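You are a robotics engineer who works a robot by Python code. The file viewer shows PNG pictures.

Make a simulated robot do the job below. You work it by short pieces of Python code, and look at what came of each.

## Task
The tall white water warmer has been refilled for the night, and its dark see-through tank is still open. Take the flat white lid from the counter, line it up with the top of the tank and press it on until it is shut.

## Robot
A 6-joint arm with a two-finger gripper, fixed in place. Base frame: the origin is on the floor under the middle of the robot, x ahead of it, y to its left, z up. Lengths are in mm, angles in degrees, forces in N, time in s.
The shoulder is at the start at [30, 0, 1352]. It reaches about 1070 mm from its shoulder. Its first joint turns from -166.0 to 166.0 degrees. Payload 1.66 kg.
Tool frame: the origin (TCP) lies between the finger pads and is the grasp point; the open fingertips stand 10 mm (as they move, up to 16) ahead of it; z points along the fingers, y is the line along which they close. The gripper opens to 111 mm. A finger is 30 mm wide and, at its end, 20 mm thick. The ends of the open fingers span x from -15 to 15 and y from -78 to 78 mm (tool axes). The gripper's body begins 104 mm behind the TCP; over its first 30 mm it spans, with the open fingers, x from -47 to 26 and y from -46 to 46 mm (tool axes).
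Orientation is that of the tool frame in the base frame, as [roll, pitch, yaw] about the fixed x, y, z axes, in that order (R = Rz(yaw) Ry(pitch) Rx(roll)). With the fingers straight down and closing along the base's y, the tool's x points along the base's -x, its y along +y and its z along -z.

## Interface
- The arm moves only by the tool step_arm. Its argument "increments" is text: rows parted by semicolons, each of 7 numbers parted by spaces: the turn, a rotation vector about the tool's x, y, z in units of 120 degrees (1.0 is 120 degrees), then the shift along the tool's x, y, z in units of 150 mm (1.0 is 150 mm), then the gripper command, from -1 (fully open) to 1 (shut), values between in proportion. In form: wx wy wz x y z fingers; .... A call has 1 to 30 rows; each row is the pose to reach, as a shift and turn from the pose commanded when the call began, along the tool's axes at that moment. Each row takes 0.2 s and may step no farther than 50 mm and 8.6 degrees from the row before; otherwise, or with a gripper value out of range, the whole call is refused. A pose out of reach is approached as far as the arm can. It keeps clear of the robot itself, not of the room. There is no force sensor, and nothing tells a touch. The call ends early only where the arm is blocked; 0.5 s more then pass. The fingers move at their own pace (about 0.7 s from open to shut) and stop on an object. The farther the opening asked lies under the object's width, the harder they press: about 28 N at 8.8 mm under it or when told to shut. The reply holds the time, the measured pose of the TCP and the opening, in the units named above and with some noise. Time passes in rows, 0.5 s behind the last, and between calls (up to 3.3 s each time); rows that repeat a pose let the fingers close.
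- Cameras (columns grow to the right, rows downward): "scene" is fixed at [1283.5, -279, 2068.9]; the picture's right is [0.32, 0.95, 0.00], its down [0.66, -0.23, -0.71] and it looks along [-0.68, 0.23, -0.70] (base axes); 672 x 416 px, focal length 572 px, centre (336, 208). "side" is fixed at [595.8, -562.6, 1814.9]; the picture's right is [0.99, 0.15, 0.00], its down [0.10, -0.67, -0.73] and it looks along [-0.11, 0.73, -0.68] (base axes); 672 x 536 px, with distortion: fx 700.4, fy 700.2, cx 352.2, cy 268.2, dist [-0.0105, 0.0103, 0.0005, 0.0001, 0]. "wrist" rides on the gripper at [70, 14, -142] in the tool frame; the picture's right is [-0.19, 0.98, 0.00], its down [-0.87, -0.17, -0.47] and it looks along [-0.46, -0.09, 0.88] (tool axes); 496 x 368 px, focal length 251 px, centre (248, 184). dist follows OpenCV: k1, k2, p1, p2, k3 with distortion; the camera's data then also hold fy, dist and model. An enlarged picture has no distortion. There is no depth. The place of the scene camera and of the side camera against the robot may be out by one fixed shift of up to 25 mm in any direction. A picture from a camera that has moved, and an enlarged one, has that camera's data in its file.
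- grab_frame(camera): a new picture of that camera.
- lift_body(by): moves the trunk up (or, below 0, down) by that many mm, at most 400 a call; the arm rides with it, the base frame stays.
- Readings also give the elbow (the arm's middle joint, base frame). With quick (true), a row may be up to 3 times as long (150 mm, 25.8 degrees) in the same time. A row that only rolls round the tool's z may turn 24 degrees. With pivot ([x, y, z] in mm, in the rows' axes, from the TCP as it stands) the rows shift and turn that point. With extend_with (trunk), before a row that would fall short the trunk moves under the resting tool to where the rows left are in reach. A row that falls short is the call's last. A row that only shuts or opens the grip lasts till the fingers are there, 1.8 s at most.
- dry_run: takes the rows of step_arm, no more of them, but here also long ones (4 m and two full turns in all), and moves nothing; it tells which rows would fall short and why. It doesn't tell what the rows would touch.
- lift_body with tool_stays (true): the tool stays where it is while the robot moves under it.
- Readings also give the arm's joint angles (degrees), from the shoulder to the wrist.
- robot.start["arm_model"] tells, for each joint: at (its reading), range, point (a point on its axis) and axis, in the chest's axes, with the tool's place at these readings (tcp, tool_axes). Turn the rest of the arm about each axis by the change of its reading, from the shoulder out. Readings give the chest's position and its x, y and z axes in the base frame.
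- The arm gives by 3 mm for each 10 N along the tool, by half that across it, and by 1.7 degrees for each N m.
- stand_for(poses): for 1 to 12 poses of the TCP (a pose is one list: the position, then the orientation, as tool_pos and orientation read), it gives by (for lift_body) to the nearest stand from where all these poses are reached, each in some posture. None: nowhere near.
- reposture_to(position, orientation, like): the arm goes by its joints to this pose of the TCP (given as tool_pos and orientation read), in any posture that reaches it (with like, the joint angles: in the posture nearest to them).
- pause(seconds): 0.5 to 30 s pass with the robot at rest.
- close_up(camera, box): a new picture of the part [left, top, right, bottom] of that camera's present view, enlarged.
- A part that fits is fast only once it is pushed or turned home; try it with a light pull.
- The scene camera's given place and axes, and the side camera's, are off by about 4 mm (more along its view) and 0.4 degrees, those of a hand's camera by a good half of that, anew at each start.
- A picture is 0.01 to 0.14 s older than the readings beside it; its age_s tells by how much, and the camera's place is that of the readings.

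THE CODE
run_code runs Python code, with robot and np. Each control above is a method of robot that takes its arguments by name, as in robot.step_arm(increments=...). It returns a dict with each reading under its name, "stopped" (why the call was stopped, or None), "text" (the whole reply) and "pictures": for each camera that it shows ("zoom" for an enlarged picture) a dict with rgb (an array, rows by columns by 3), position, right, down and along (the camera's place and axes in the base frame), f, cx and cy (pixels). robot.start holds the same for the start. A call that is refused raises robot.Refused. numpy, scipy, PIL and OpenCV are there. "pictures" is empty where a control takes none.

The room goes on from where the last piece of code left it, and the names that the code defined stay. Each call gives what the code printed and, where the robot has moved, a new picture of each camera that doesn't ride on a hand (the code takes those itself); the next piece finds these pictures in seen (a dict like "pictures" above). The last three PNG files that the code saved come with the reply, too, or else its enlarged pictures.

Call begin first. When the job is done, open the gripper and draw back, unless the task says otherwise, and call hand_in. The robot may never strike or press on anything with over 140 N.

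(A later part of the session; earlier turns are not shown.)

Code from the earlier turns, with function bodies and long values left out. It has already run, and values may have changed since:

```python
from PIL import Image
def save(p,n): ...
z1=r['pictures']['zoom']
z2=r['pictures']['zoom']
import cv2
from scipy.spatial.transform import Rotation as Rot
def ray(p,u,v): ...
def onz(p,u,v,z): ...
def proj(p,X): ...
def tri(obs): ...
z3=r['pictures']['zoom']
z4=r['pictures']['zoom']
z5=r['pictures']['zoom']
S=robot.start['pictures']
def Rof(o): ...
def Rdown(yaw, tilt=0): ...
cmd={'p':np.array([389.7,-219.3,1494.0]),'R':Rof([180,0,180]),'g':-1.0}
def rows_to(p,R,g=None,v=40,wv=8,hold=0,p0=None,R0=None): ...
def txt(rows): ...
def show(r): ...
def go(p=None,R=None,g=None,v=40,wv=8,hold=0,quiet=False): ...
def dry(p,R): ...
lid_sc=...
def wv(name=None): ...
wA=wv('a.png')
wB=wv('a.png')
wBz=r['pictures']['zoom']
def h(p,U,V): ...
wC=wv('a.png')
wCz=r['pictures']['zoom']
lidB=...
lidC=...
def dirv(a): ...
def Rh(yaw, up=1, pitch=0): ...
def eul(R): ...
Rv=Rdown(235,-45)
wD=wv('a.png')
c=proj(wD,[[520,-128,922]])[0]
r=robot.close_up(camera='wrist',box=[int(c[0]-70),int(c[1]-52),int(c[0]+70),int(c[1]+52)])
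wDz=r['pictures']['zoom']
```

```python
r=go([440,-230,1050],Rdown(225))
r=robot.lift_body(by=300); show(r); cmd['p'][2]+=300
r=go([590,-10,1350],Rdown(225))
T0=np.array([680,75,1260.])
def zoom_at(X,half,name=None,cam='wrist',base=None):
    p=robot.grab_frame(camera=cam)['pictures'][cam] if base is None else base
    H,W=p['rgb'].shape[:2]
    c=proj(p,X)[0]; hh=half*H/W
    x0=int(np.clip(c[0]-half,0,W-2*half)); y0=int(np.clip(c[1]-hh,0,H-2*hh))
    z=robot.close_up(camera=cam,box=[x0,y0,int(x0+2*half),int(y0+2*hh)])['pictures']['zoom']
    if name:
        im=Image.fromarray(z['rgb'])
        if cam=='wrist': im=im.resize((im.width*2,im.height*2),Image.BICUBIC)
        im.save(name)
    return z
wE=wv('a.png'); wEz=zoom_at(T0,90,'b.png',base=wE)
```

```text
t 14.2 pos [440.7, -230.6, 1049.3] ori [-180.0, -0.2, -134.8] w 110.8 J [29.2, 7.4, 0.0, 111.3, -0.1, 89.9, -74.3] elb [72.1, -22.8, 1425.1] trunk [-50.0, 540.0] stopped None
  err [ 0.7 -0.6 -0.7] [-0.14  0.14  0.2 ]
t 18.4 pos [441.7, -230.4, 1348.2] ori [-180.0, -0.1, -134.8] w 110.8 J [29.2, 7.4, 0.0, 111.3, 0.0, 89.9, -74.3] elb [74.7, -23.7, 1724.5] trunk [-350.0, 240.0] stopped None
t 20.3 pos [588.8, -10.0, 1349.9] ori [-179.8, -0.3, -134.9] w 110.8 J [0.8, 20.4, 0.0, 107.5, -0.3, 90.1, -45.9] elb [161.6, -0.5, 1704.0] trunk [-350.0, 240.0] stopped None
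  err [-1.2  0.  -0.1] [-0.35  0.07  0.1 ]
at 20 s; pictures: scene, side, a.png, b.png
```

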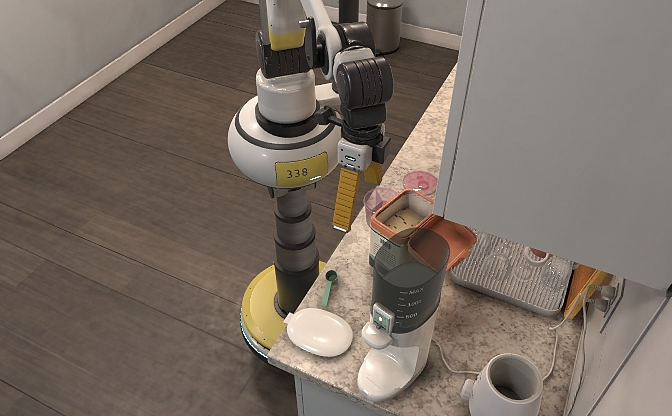

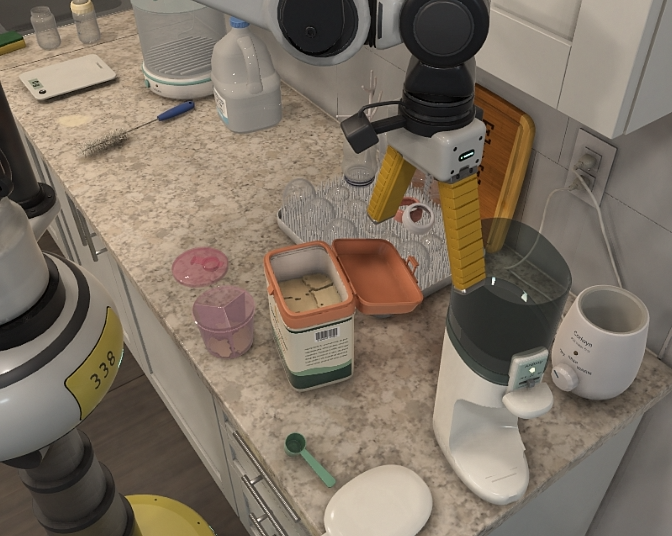

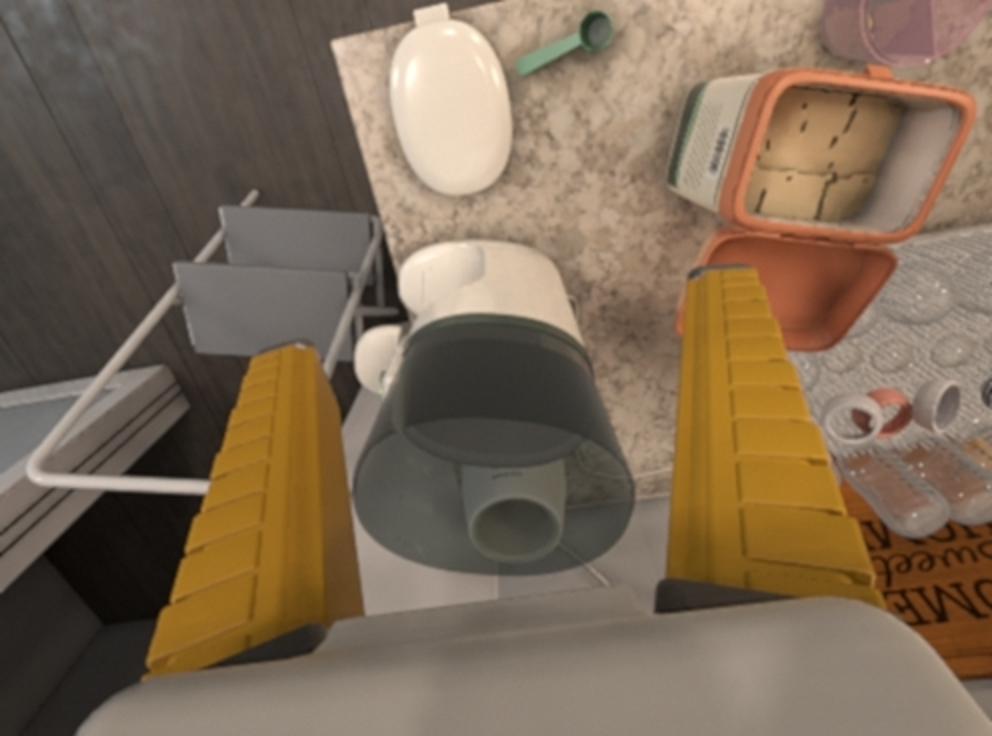

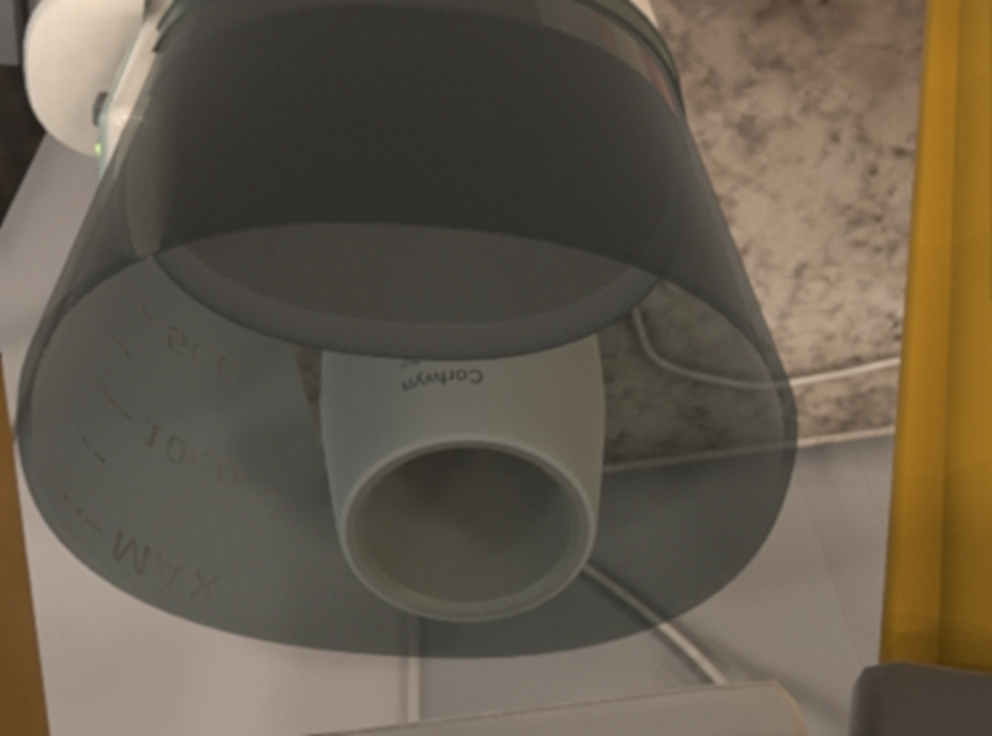

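```python
r=go([500,70,1350],Rdown(180)); robot.pause(seconds=0.5)
wF=wv(); wFz=zoom_at(T0,90,'a.png',base=wF)
r=go([560,-20,1380],Rdown(225))
r=go([700,-70,1350],Rdown(285)); robot.pause(seconds=0.5)
wG=wv('c.png'); wGz=zoom_at(T0,90,'b.png',base=wG)
```

```text
t 21.9 pos [499.4, 71.1, 1348.9] ori [-179.6, 0.2, -179.9] w 110.8 J [-8.6, 8.1, 0.0, 111.1, -0.4, 89.8, 8.5] elb [80.3, 9.5, 1719.2] trunk [-350.0, 240.0] stopped None
  err [-0.6  1.1 -1.1] [-0.4 -0.2  0.1]
t 24.2 pos [561.9, -20.5, 1378.6] ori [-179.9, 0.0, -134.9] w 110.8 J [2.1, 14.9, 0.0, 104.3, -0.2, 89.9, -47.2] elb [126.7, -5.3, 1714.2] trunk [-350.0, 240.0] stopped None
  err [ 1.9 -0.5 -1.4] [-0.07 -0.07  0.1 ]
t 26.2 pos [700.5, -69.5, 1348.0] ori [179.8, -0.3, -74.8] w 110.8 J [5.9, 38.3, 0.0, 97.7, -0.2, 90.0, -111.0] elb [259.1, -24.4, 1645.3] trunk [-350.0, 240.0] stopped None
  err [ 0.5  0.5 -2. ] [-0.34  0.11  0.2 ]
at 27 s; pictures: scene, side, a.png, c.png, b.png
```

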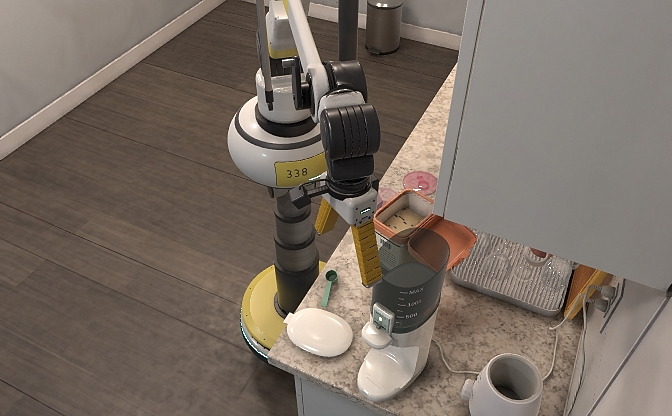

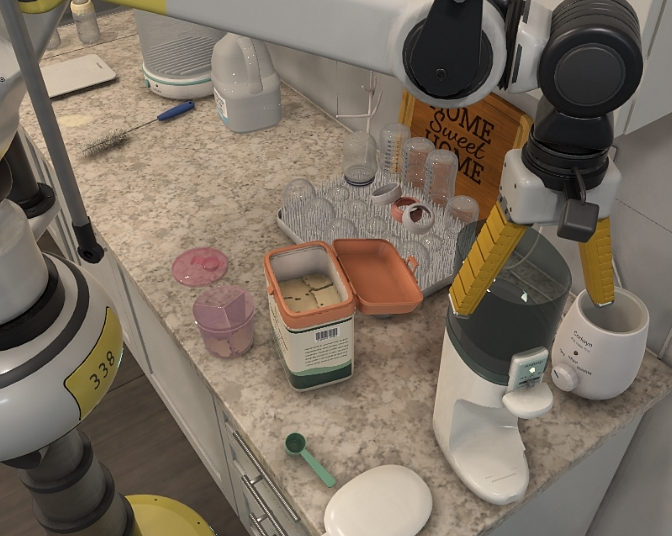

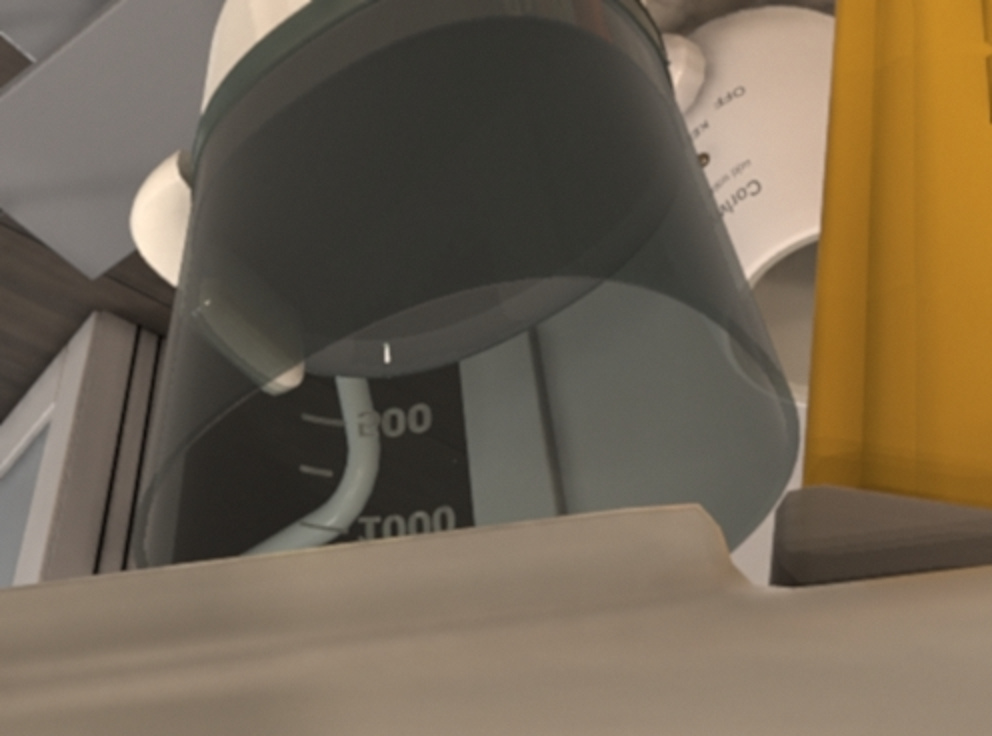

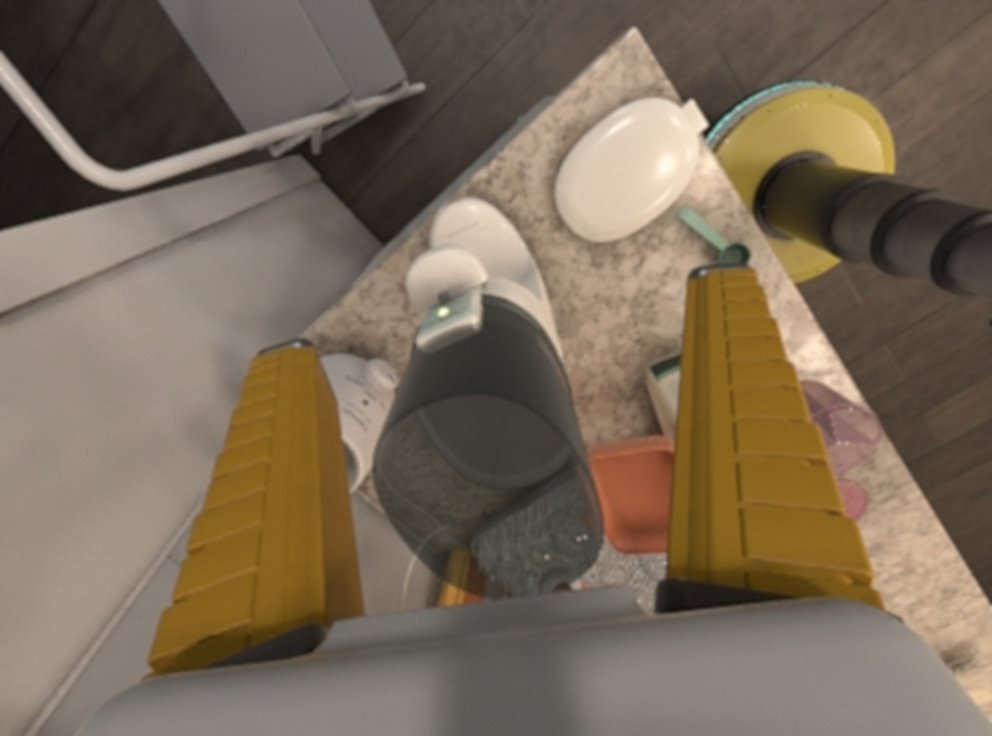

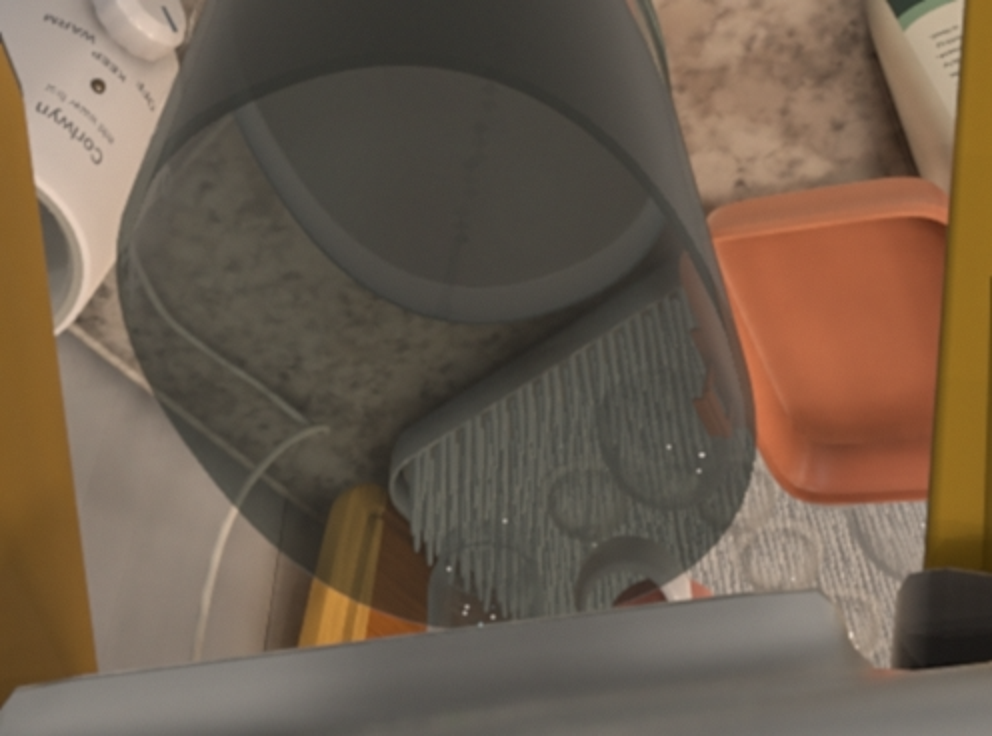

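```python
from scipy.optimize import least_squares
def oval(a,b,n,N=720):
    t=np.linspace(0,2*np.pi,N,endpoint=False)
    r=(np.abs(np.cos(t)/a)**n+np.abs(np.sin(t)/b)**n)**(-1/n)
    return np.stack([r*np.cos(t),r*np.sin(t),0*t],1)
def Rz(a): return Rot.from_euler('z',a,degrees=True).as_matrix()
def sdist(P,a,b,n):
    x,y=np.abs(P[:,0]),np.abs(P[:,1])
    F=((x/a)**n+(y/b)**n)**(1/n)
    gx=F**(1-n)*(x/a)**(n-1)/a; gy=F**(1-n)*(y/b)**(n-1)/b
    return (F-1)/np.hypot(gx,gy)
def H2(L): return [((u-.5)/2,(v-.5)/2) for u,v in L]
obsT=[(wEz,H2([(18,440),(30,490),(70,545),(130,590),(200,621),(300,646),(400,657),(470,659),(560,652),(650,630),(720,595),(770,535),(795,460),(797,420)]),0),
(wEz,H2([(400,222),(300,226),(200,241),(150,258),(90,295),(500,228),(600,249),(680,283),(740,327)]),1),
(wGz,H2([(117,265),(124,325),(152,392),(200,462),(260,530),(330,582),(400,615),(700,560),(740,510),(755,445)]),0),
(wGz,H2([(400,65),(330,72),(260,97),(200,132),(470,74),(540,103),(600,148),(660,210)]),1),
(wFz,H2([(570,276),(500,283),(420,306),(340,341),(250,392),(190,440),(640,285),(700,312)]),1),
(wFz,H2([(800,430),(790,480),(760,523),(735,550)]),0)]
def resT(q,obs=obsT):
    out=[]
    for p,L,inner in obs:
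        P=np.array([onz(p,u,v,q[2]) for u,v in L]); P=(P-q[:3])@Rz(q[3])
        out.append(sdist(P,q[4]-inner*q[7],q[5]-inner*q[7],q[6]))
    return np.concatenate(out)
s=least_squares(resT,[680,75,1260,123,77,58,2.4,2],loss='soft_l1'); qT=s.x; print(np.round(qT,2),np.round(s.fun,1))
def overlay(p,curves,name,sc=2,cols=[(255,0,0),(0,255,0),(0,128,255),(255,255,0)]):
    im=cv2.resize(p['rgb'],None,fx=sc,fy=sc,interpolation=cv2.INTER_CUBIC).copy()
    for i,C in enumerate(curves):
        for u,v in proj(p,C):
            if abs(u)<5000 and abs(v)<5000: cv2.circle(im,(int(round(((u+.5)*sc-.5)*16)),int(round(((v+.5)*sc-.5)*16))),16,cols[i%len(cols)],-1,cv2.LINE_AA,4)
    Image.fromarray(im).save(name)
rim=oval(*qT[4:7],120)@Rz(qT[3]).T+qT[:3]
overlay(wEz,[rim],'a.png');overlay(wGz,[rim],'b.png');overlay(z2,[rim],'c.png')
```

```text
code14:10: RuntimeWarning: invalid value encountered in power
  F=((x/a)**n+(y/b)**n)**(1/n)
code14:11: RuntimeWarning: invalid value encountered in power
  gx=F**(1-n)*(x/a)**(n-1)/a; gy=F**(1-n)*(y/b)**(n-1)/b
[6.92640e+02 5.98600e+01 1.28416e+03 1.17510e+02 7.75100e+01 5.62400e+01
 2.32000e+00 2.10000e-01] [-0.2 -0.3 -0.8 -0.5 -0.   0.6  0.8  0.7  0.4  0.5  0.9  0.  -0.2 -0.
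  0.2 -0.9 -1.2 -1.5 -2.3  1.2  1.1  0.3 -0.5  0.6  0.2 -0.7 -2.  -3.2
 -5.  -5.8 -2.1  0.2  1.3  1.1  0.9  0.3 -0.3  1.2  1.   0.4  0.8  0.3
  0.2 -0.3 -0.6 -0.4 -0.8 -0.2 -1.2  0.9  0.9  0.3  0.6]
at 27 s; pictures: a.png, b.png, c.png
```

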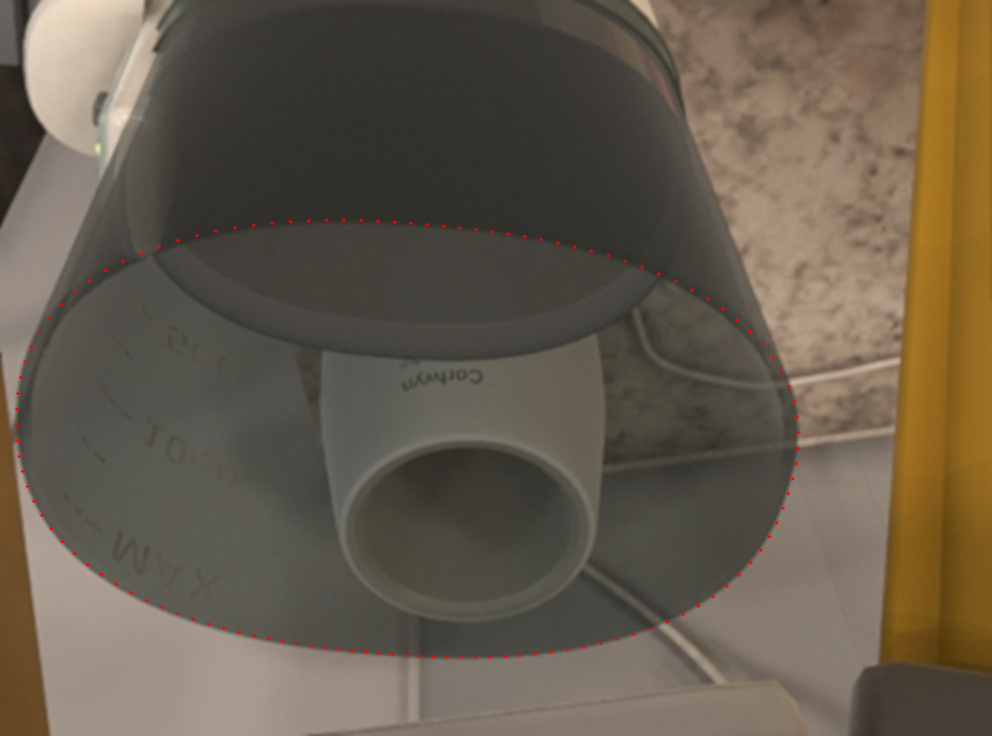

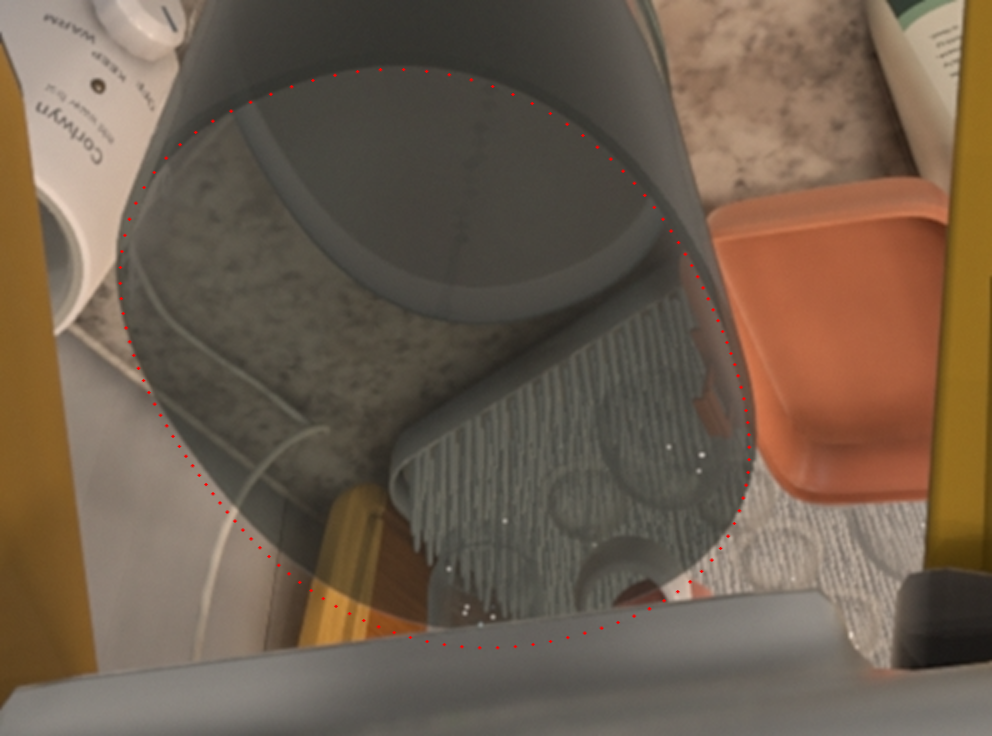

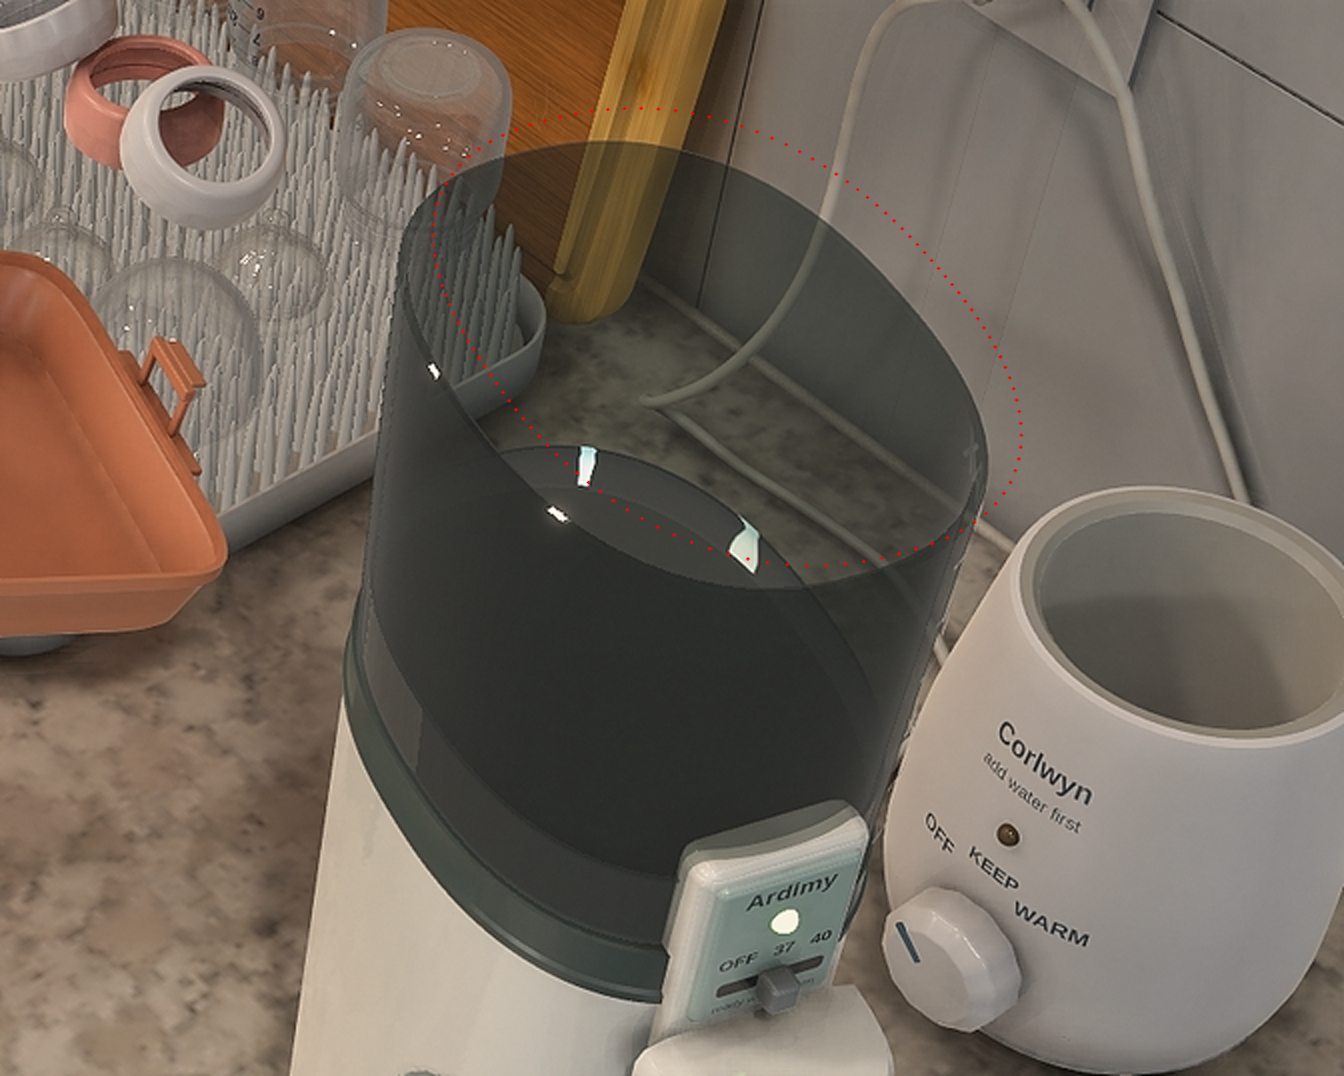

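```python
import copy
def Rcam(p): return np.stack([p['right'],p['down'],p['along']],1)
def corr(p,d):
    q=dict(p); R=Rcam(p); U,_,Vt=np.linalg.svd(R); R=U@Vt
    R2=R@Rot.from_rotvec(np.radians(d[:3])).as_matrix()
    q['position']=np.array(p['position'])+R@d[3:6]; q['right'],q['down'],q['along']=R2.T
    return q
gx0,gy0,gs=330,-230,1.0
GX,GY=np.meshgrid(np.arange(gx0,900,gs),np.arange(gy0,330,gs))
def ortho(p,z=914):
    uv=proj(p,np.stack([GX.ravel(),GY.ravel(),np.full(GX.size,z)],1)).astype('f4')
    return cv2.remap(p['rgb'],uv[:,0].reshape(GX.shape),uv[:,1].reshape(GX.shape),cv2.INTER_CUBIC)
pics={'wA':(wA,'w'),'wB':(wB,'w'),'wC':(wC,'w'),'wE':(wE,'w'),'wF':(wF,'w'),'wG':(wG,'w'),'sc':(z1,'sc'),'si':(S['side'],'si')}
O={k:ortho(v[0]) for k,v in pics.items()}
L=list(O.values())
Image.fromarray(np.vstack([np.hstack(L[:4]),np.hstack(L[4:])])).resize((1710,840)).save('a.png')
```

```text
at 27 s; pictures: a.png
```

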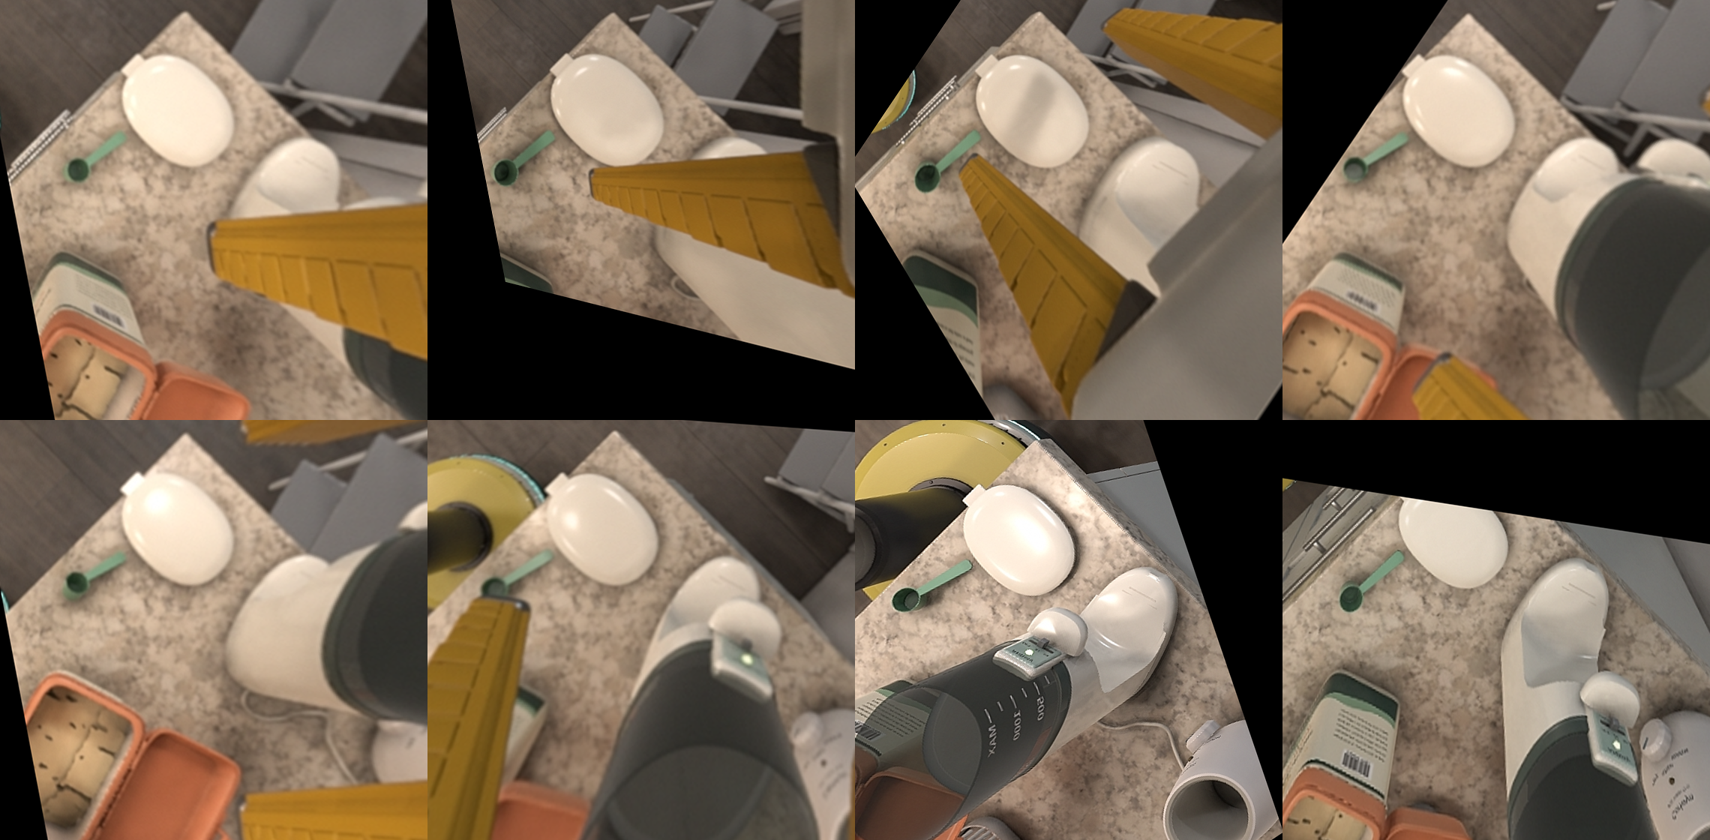

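```python
def hp(im):
    g=cv2.cvtColor(im,cv2.COLOR_RGB2GRAY).astype('f4'); g=np.log(g+10)
    return cv2.GaussianBlur(g,(0,0),1.5)-cv2.GaussianBlur(g,(0,0),7)
def cmask(im):
    hsv=cv2.cvtColor(cv2.GaussianBlur(im,(0,0),1.5),cv2.COLOR_RGB2HSV)
    m=(hsv[...,0]>5)&(hsv[...,0]<24)&(hsv[...,1]>25)&(hsv[...,1]<110)&(hsv[...,2]>70)
    m&=(GX+GY>372)&(GX-GY<782)
    P=(np.stack([GX,GY,0*GX],-1).reshape(-1,3)-[564,-85,0])@Rz(43)
    m&=(sdist(P+1e-6,77,58,2.4)>10).reshape(GX.shape)
    return m
Hh={k:hp(v) for k,v in O.items()}; M={k:cmask(v) for k,v in O.items()}
matches=[]; keys=list(pics)
for i,a in enumerate(keys):
    for b in keys[i+1:]:
        res=[];hw=20;sr=26 if b in('sc','si') else 10
        for y in range(hw+sr,GX.shape[0]-hw-sr,20):
            for x in range(hw+sr,GX.shape[1]-hw-sr,20):
                if M[a][y-hw:y+hw+1,x-hw:x+hw+1].mean()<0.97: continue
                t=Hh[a][y-hw:y+hw+1,x-hw:x+hw+1]
                if t.std()<0.012: continue
                c=cv2.matchTemplate(Hh[b][y-hw-sr:y+hw+sr+1,x-hw-sr:x+hw+sr+1],t,cv2.TM_CCOEFF_NORMED)
                _,mx,_,(u,v)=cv2.minMaxLoc(c)
                if mx<0.8 or u in(0,2*sr) or v in(0,2*sr): continue
                du=0.5*(c[v,u-1]-c[v,u+1])/(c[v,u-1]-2*mx+c[v,u+1]); dv=0.5*(c[v-1,u]-c[v+1,u])/(c[v-1,u]-2*mx+c[v+1,u])
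                res.append([gx0+x,gy0+y,u+du-sr,v+dv-sr])
        if len(res)>=3:
            res=np.array(res); med=np.median(res[:,2:],0); res=res[np.linalg.norm(res[:,2:]-med,axis=1)<5]
            if len(res)<3: continue
            A=np.c_[res[:,:2],np.full(len(res),914)];B=np.c_[res[:,:2]+res[:,2:],np.full(len(res),914)]
            matches.append((a,b,proj(pics[a][0],A),proj(pics[b][0],B))); print(a,b,len(res),np.round(med,1),np.round(res[:,2:].std(0),1))
```

```text
wA wB 38 [ 1.  -1.7] [0.3 0.5]
wA wC 25 [-0.  -2.2] [0.7 0.9]
wA wE 107 [0.5 1.9] [0.8 0.7]
wA wF 86 [0.3 1.5] [0.7 0.6]
wA wG 56 [ 1.3 -2.9] [1.1 0.7]
wA sc 40 [-9.9 12. ] [0.6 0.5]
wA si 80 [-6.2 -2.8] [0.8 1. ]
wB wC 8 [-1.7 -1.4] [0.6 0.6]
wB wE 44 [-0.6  3.7] [0.6 0.7]
wB wF 45 [-0.7  3.3] [0.5 0.5]
wB wG 26 [ 0.4 -1.1] [0.2 0.2]
wB sc 11 [-11.3  12.8] [1.  0.3]
wB si 43 [-7.  -1.3] [0.4 0.4]
wC wE 22 [-0.2  4. ] [1.1 1.8]
wC wF 17 [-0.2  4.1] [1.3 1.3]
wC wG 7 [ 1.8 -0.1] [1.7 1.5]
wC sc 6 [-11.1  14.4] [1.8 0.3]
wC si 36 [-6.1 -0. ] [1.3 0.7]
wE wF 97 [-0.2 -0.3] [0.5 0.4]
wE wG 65 [ 0.8 -4.6] [0.7 0.7]
wE sc 39 [-10.9   9.8] [0.9 0.8]
wE si 96 [-6.7 -4.7] [0.8 1.4]
wF wG 55 [ 1.1 -4.3] [0.6 0.6]
wF sc 38 [-10.4  10. ] [0.8 1. ]
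wF si 77 [-6.2 -4.3] [0.7 1.1]
wG sc 14 [-11.3  13.9] [1.5 0.9]
wG si 71 [-7.5 -0.2] [1.1 1.1]
sc si 24 [  4.7 -13.7] [1.4 1.8]
at 27 s; pictures: none, as the robot has not moved
```

```python
def onzv(p,UV,z):
    UV=np.asarray(UV,float)
    if p.get('dist') is not None:
        K=np.array([[p['f'],0,p['cx']],[0,p.get('fy',p['f']),p['cy']],[0,0,1]])
        xy=cv2.undistortPoints(UV[:,None,:],K,np.array(p['dist']))[:,0]
    else: xy=(UV-[p['cx'],p['cy']])/p['f']
    d=np.array(p['along'])+xy[:,:1]*np.array(p['right'])+xy[:,1:]*np.array(p['down'])
    return p['position']+d*((z-p['position'][2])/d[:,2:])
print(wE['position'],wEz['position'],wE['along'],wEz['along'],wG['position'],wGz['position'],wG['along'],wGz['along'])
allp=dict(pics); allp.update({'wEz':(wEz,'w'),'wFz':(wFz,'w'),'wGz':(wGz,'w'),'z5':(z5,'sc'),'z2':(z2,'si')})
wk=[k for k,v in allp.items() if v[1]=='w']
obsR=[('wEz',obsT[0][1],0),('wEz',obsT[1][1],1),('wGz',obsT[2][1],0),('wGz',obsT[3][1],1),('wFz',obsT[4][1],1),('wFz',obsT[5][1],0),
 ('z5',[(353,34),(420,50),(474,88),(497,140),(180,125),(235,72),(295,42)],0),('z5',[(456,237),(410,277),(355,303),(305,312),(240,302),(183,269)],1),
 ('z2',[(300,71),(250,80),(212,100),(494,225),(480,185),(445,140),(395,100),(350,79)],0),('z2',[(245,220),(300,263),(350,286),(400,294),(450,285)],1)]
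def unpack(x):
    D={'w':x[0:6],'sc':x[6:12],'si':x[12:18]}; zc=x[18]; q=x[19:27]; J=x[27:].reshape(-1,6)
    C={k:corr(p,D[t]+(J[wk.index(k)] if t=='w' else 0)) for k,(p,t) in allp.items()}
    return D,zc,q,J,C
def resB(x,parts=False):
    D,zc,q,J,C=unpack(x); out=[];o2=[]
    for a,b,A,B in matches:
        out.append(((onzv(C[a],A,zc)-onzv(C[b],B,zc))[:,:2]).ravel()/1.5)
    for k,L,inner in obsR:
        P=(onzv(C[k],L,q[2])-q[:3])@Rz(q[3]); o2.append(sdist(P,q[4]-inner*q[7],q[5]-inner*q[7],q[6])/0.5)
    pri=[D['w']/[.2,.2,.2,2,2,2],D['sc']/[.4,.4,.4,15,15,15],D['si']/[.4,.4,.4,15,15,15],(J/[.08,.08,.08,.5,.5,.5]).ravel(),[(q[7]-2)/1.5,(q[6]-2.4)/.3]]
    if parts: return out,o2
    return np.concatenate(out+o2+pri)
x0=np.r_[np.zeros(18),914,690,62,1280,120,77,58,2.4,2,np.zeros(6*len(wk))]
s=least_squares(resB,x0,loss='soft_l1',x_scale='jac'); xB=s.x
D,zc,qT,J,C=unpack(xB); np.set_printoptions(suppress=True,linewidth=160)
print({k:np.round(v,2) for k,v in D.items()},zc,np.round(qT,2));print(np.round(J,2))
o,o2=resB(xB,True); print(np.std(np.concatenate(o))*1.5)
for (k,_,i),e in zip(obsR,o2): print(k,i,np.round(e*.5,1))
cov=np.linalg.inv(s.jac.T@s.jac); print(np.round(np.sqrt(np.diag(cov))[:27],2))
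for k in('sc','si'): print(Rcam(pics[k][0])@D[k][3:])
```

```text
[ 530.   -48.5 1493. ] [ 530.   -48.5 1493. ] [ 0.3885  0.2617 -0.8835] [ 0.3885  0.2617 -0.8835] [ 703.9 -141.  1491.9] [ 703.9 -141.  1491.9] [-0.0301  0.465  -0.8848] [-0.0301  0.465  -0.8848]
{'w': array([ 0.14,  0.06,  0.04, -1.62, -0.05,  0.17]), 'sc': array([-0.11,  0.07,  0.11, -9.16,  8.18, -6.33]), 'si': array([  0.11,   0.42,  -0.01,  -2.08,  -1.19, -13.65])} 912.2514549155869 [ 693.81   59.62 1278.58  119.59   78.24   58.26    2.26    2.06]
[[-0.02 -0.02  0.15 -0.26  0.3   0.31]
 [ 0.06  0.08  0.03  0.27 -0.13 -1.16]
 [-0.01  0.22  0.25  0.57  0.25  0.33]
 [ 0.01 -0.04 -0.13 -0.08  0.03  0.11]
 [-0.12 -0.04 -0.06 -0.25  0.21 -0.34]
 [-0.25  0.09  0.01  0.02  0.58 -0.62]
 [ 0.26 -0.03 -0.07  0.08 -0.32  0.88]
 [ 0.18 -0.04 -0.02 -0.13 -1.    0.51]
 [-0.02 -0.03  0.02 -0.14 -0.28 -0.36]]
0.641843185479049
wEz 0 [ 0.8  0.7 -0.3 -0.6 -0.7 -0.4  0.1  0.4  0.7  1.3  1.7  0.3 -0.3 -0.4]
wEz 1 [ 0.  -0.5  0.1  0.3  0.2  0.5  0.4 -0.1 -0.3]
wGz 0 [ 0.3  0.5  0.2 -0.3 -0.3 -0.6 -0.2  0.1  0.3 -0.4]
wGz 1 [-0.  -0.1 -0.4 -0.5  0.2  0.  -0.6 -0.3]
wFz 1 [ 0.2  0.  -0.5 -0.3  0.7  1.4 -0.1 -0.8]
wFz 0 [ 0.4  0.6 -0.   0.1]
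z5 0 [ 0.2  0.1 -0.1 -0.3 -0.6  0.3  0.4]
z5 1 [ 2.   1.4  0.2 -0.3 -0.3  0.5]
z2 0 [-0.1 -0.7  0.5 -0.3 -0.3 -0.2 -0.6 -0.3]
z2 1 [-0.  -2.1 -1.5  0.2  1.4]
[0.09 0.1  0.14 0.8  1.18 1.79 0.09 0.14 0.12 2.86 2.65 3.07 0.09 0.15 0.11 2.47 2.26 2.36 2.37 0.69 0.69 2.17 0.4  0.38 0.35 0.03 0.49]
[  6.74832125 -11.9717441   -1.42009713]
[-0.64635809 -9.42533896 10.14264568]
at 27 s; pictures: none, as the robot has not moved
```

```python
def cw(p): return corr(p,D['w'])
def csc(p): return corr(p,D['sc'])
def csi(p): return corr(p,D['si'])
print('cab',tri([(csc(S['scene']),434,214),(csi(S['side']),612,137)]))
cabz=tri([(csc(S['scene']),434,214),(csi(S['side']),612,137)])[0][2]
print(onz(csi(S['side']),375,7,cabz))
wBc=corr(wBz,D['w']+J[wk.index('wB')]); wCc=corr(wCz,D['w']+J[wk.index('wC')]); wDc=cw(wDz)
tR=tri([(wBc,114,116),(wCc,272,88),(csc(z3),157,105),(csi(z4),184,490),h(wDc,645,335)]); print('tabR',tR)
tL=tri([(wBc,84,162),(wCc,207,101),(csc(z3),118,162),h(wDc,405,368)]); print('tabL',tL)
obsL=[(wBc,lidB),(C['wC'],lidC),(csc(z3),lid_sc),(csi(z4),[(450,218),(400,225),(340,253),(280,295),(230,350),(203,405),(205,450),(510,228),(560,265),(595,320),(607,370),(595,420),(560,465)])]
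def resL(q):
    return np.concatenate([sdist((onzv(p,L,q[2])-q[:3])@Rz(q[3]),*q[4:7]) for p,L in obsL])
s=least_squares(resL,[564,-85,925,43,77,58,2.3],loss='soft_l1'); qL=s.x; print(np.round(qL,2),np.round(s.fun,1))
for t in(tR,tL): print((t[0]-qL[:3])@Rz(qL[3]))
def ring(q,dz=0,da=0,N=120): return oval(q[4]+da,q[5]+da,q[6],N)@Rz(q[3]).T+q[:3]+[0,0,dz]
overlay(wDc,[ring(qL),ring(qL,zc-qL[2],-6),[tR[0],tL[0]]],'a.png')
overlay(csc(z3),[ring(qL)],'b.png')
```

```text
cab (array([ 761.32720111,   46.84137168, 1457.49999009]), [np.float64(1.167584683702186), np.float64(1.167584683702146)])
[ 493.27614553  325.05524092 1457.49999009]
tabR (array([ 489.90935619, -135.55483969,  920.37468128]), [np.float64(0.5801114826406045), np.float64(1.1591576165857167), np.float64(0.6389762826683262), np.float64(0.10880960975349463), np.float64(0.8061424399585599)])
tabL (array([ 511.84095803, -157.95669485,  920.62043157]), [np.float64(0.5355688567166423), np.float64(1.6022537734595044), np.float64(0.854345360280873), np.float64(1.6883642277350768)])
[564.46 -83.65 921.43  45.18  78.33  58.94   2.43] [-0.3  0.2 -0.1 -1.1 -0.6  0.6  1.6  3.1  1.5  0.5  0.7  0.1 -0.8  0.5 -0.3 -0.8 -0.6 -0.4  1.6  1.2  0.9  1.1  1.5  0.2  0.2  0.6 -0.2 -2.2 -2.1 -1.  -1.
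 -0.3  0.5  1.1 -0.2 -0.2  0.  -0.4 -0.4 -0.7 -1.5  0.2  0.7 -0.1 -0.1 -0.3  0.2  0.4  1.2  0.2 -0.4 -0.1 -0.6  0.1 -0.3 -0.7 -1.6  0.1  0.2  0.1 -0.1 -1.6
 -0.2  0.9  0.3]
[-89.36649956  16.29184302  -1.05455851]
[-89.7952944  -15.05547599  -0.80880821]
at 27 s; pictures: a.png, b.png
```

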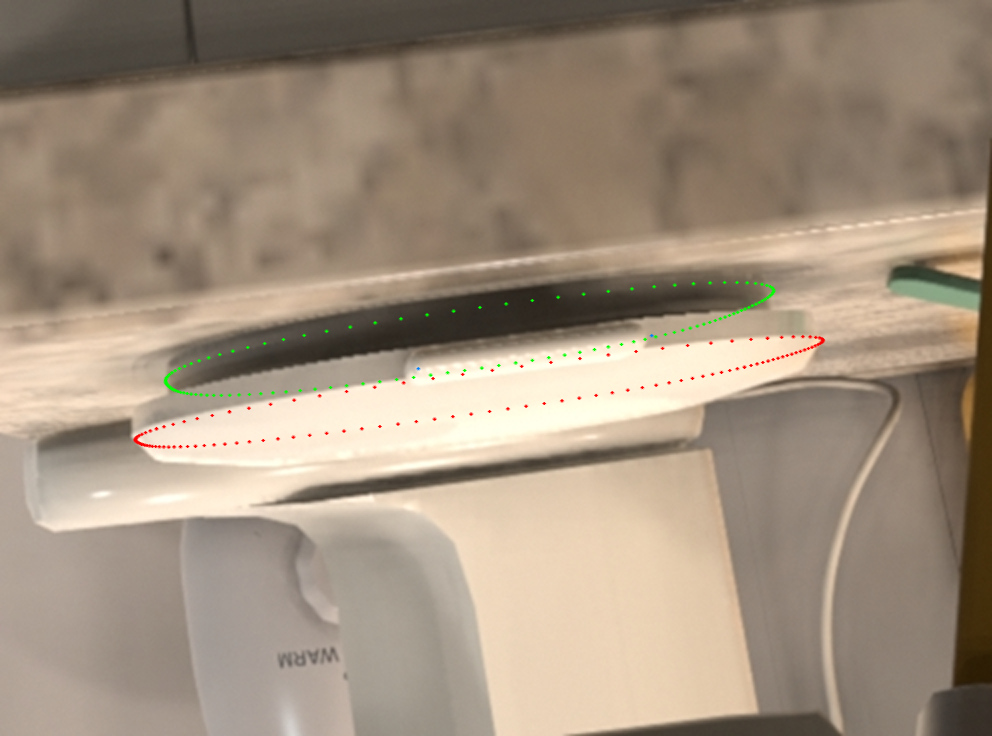

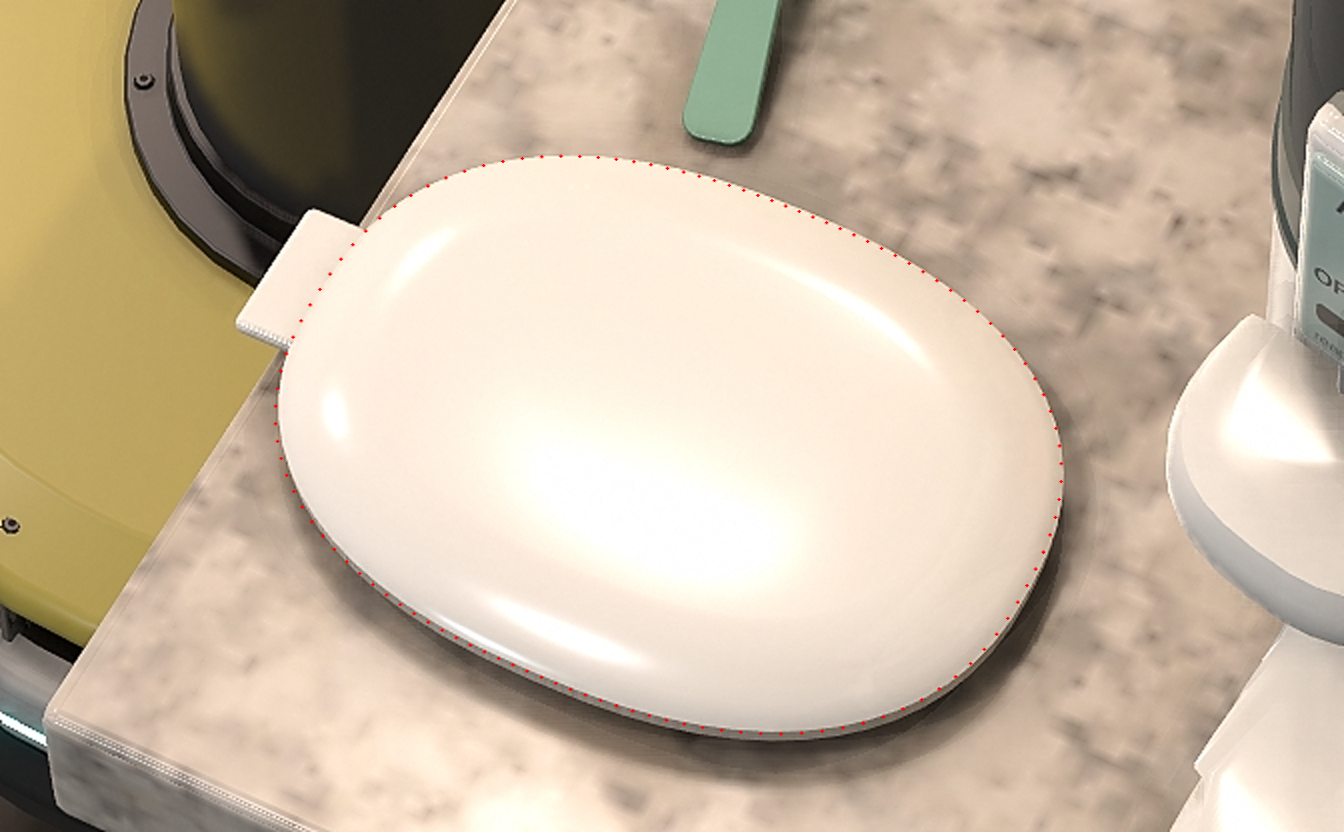

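```python
r=go([640,-200,1350],Rdown(277),g=1-2*31/111,hold=5)
zs=zoom_at(cmd['p']+[0,0,30],90,'a.png','side')
wH=wv('b.png')
zc_=zoom_at(cmd['p']+[0,0,20],50,'c.png','scene')
```

```text
t 28.5 pos [641.3, -199.8, 1349.4] ori [-179.7, 0.1, -83.0] w 31.9 J [18.2, 32.7, 0.0, 101.3, 0.2, 89.8, -115.2] elb [220.3, -60.6, 1667.4] trunk [-350.0, 240.0] stopped None
  err [ 1.3  0.2 -0.6] [ 0.14 -0.29 -0.  ]
at 29 s; pictures: scene, side, a.png, b.png, c.png
```

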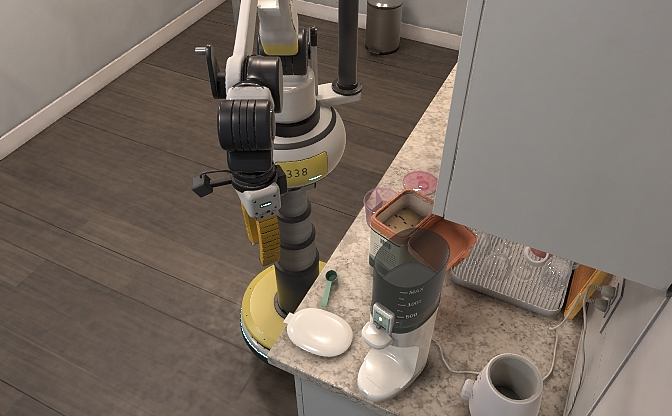

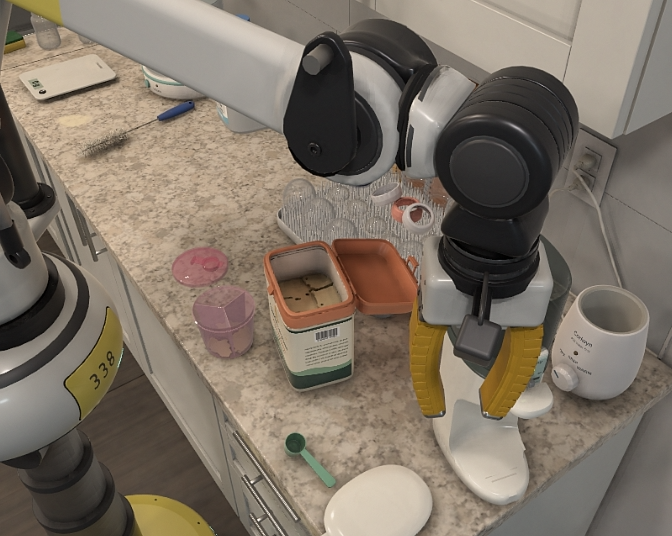

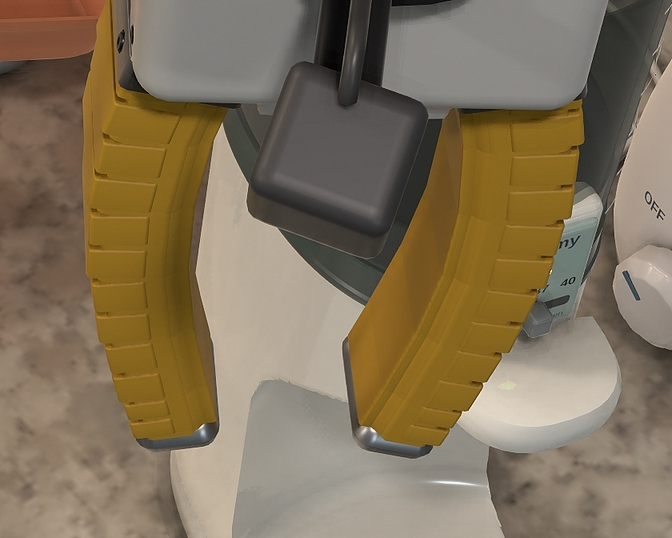

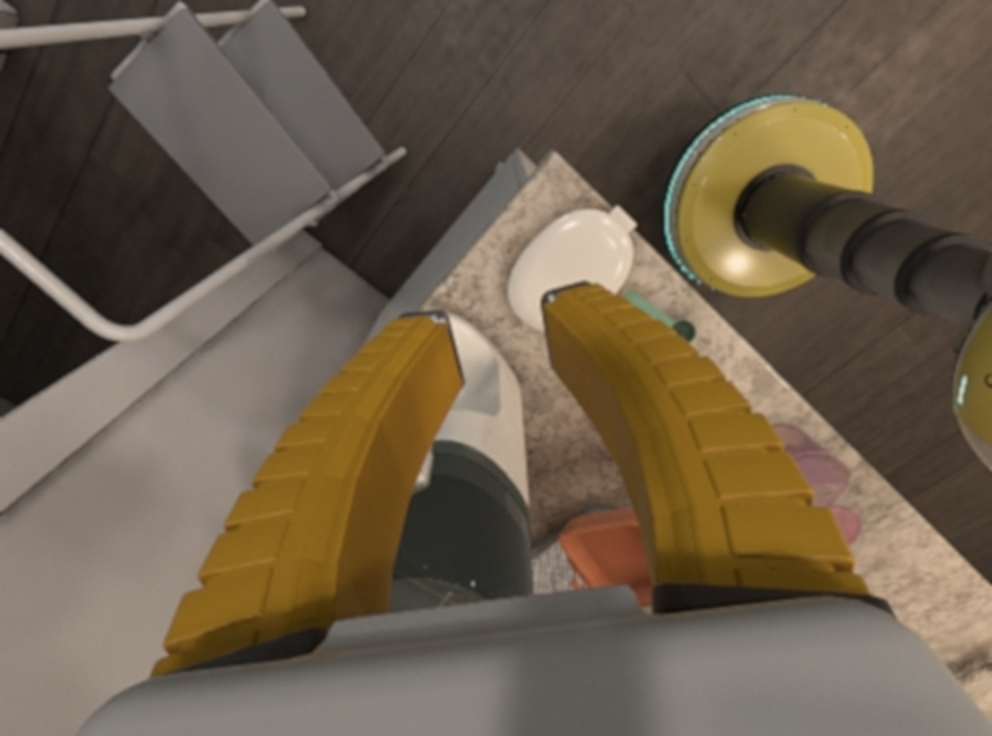

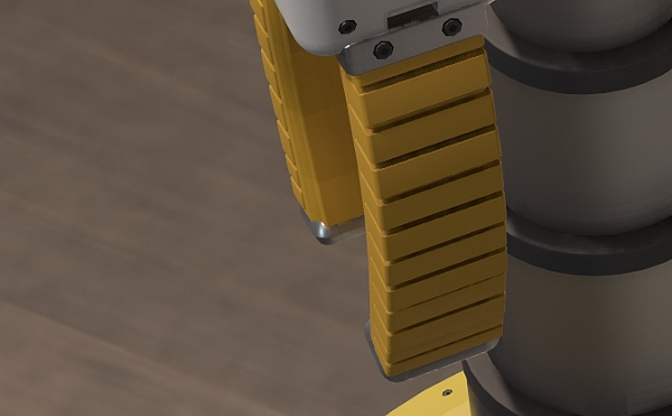

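```python
Rm=Rof(r['orientation']);pm=np.array(r['tool_pos'])
for a,b in [((545,298),(214,428)),((552,368),(211,345)),((444,316),(356,435)),((465,382),(345,343)),((585,284),(140,443)),((402,317),(428,450))]:
    X,e=tri([h(cw(wH),*a),(csi(zs),*b)]); print(np.round((X-pm)@Rm,1),np.round(e,1))
tabL=np.array([-83.5,0.3,-2])
pL=qL[:3]+Rz(qL[3])@tabL; print(pL)
pTf=qT[:3]+Rz(qT[3])@np.array([-83.5,0,2]); pTb=qT[:3]+Rz(qT[3]+180)@np.array([-83.5,0,2]); print(pTf,pTb)
for tilt in (0,-15,-20,-25,-30,-40):
    a=robot.stand_for(poses=[list(pL)+eul(Rdown(qL[3]+180,tilt))])['text']
    b=robot.stand_for(poses=[list(pTf)+eul(Rdown(qT[3]+180,tilt)),list(pTf+[0,0,40])+eul(Rdown(qT[3]+180,tilt))])['text']
    W=pTf-250*Rdown(qT[3]+180,tilt)[:,2]
    print(tilt,a,b,np.round(W),'plane',round((W[:2]-[761.3,46.8])@[0.72,0.694]))
```

```text
[ 8.8 19.2 15.6] [0.8 0.8]
[-23.4  17.3  26.6] [0.1 0.1]
[  9.6 -14.1  15.2] [2. 2.]
[-18.7 -14.2  18.6] [1.1 1.1]
[ 6.9 34.6 25.6] [1.6 1.6]
[ 11.4 -29.6  17.5] [1.2 1.2]
[ 505.38745434 -142.6670361   919.42923979]
[ 735.04242268  -12.98889049 1280.58129233] [ 652.57695264  132.22972488 1280.58129233]
0 by: -100.0 by: 200.0 [ 735.  -13. 1531.] plane -60
-15 by: -100.0 by: 200.0 [ 767.  -69. 1522.] plane -76
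-20 by: -200.0 by: 100.0 [ 777.  -87. 1516.] plane -82
-25 by: -200.0 by: 100.0 [ 787. -105. 1507.] plane -87
-30 by: -200.0 by: None [ 797. -122. 1497.] plane -91
-40 by: -200.0 by: None [ 814. -153. 1472.] plane -100
at 29 s; pictures: scene, side
```

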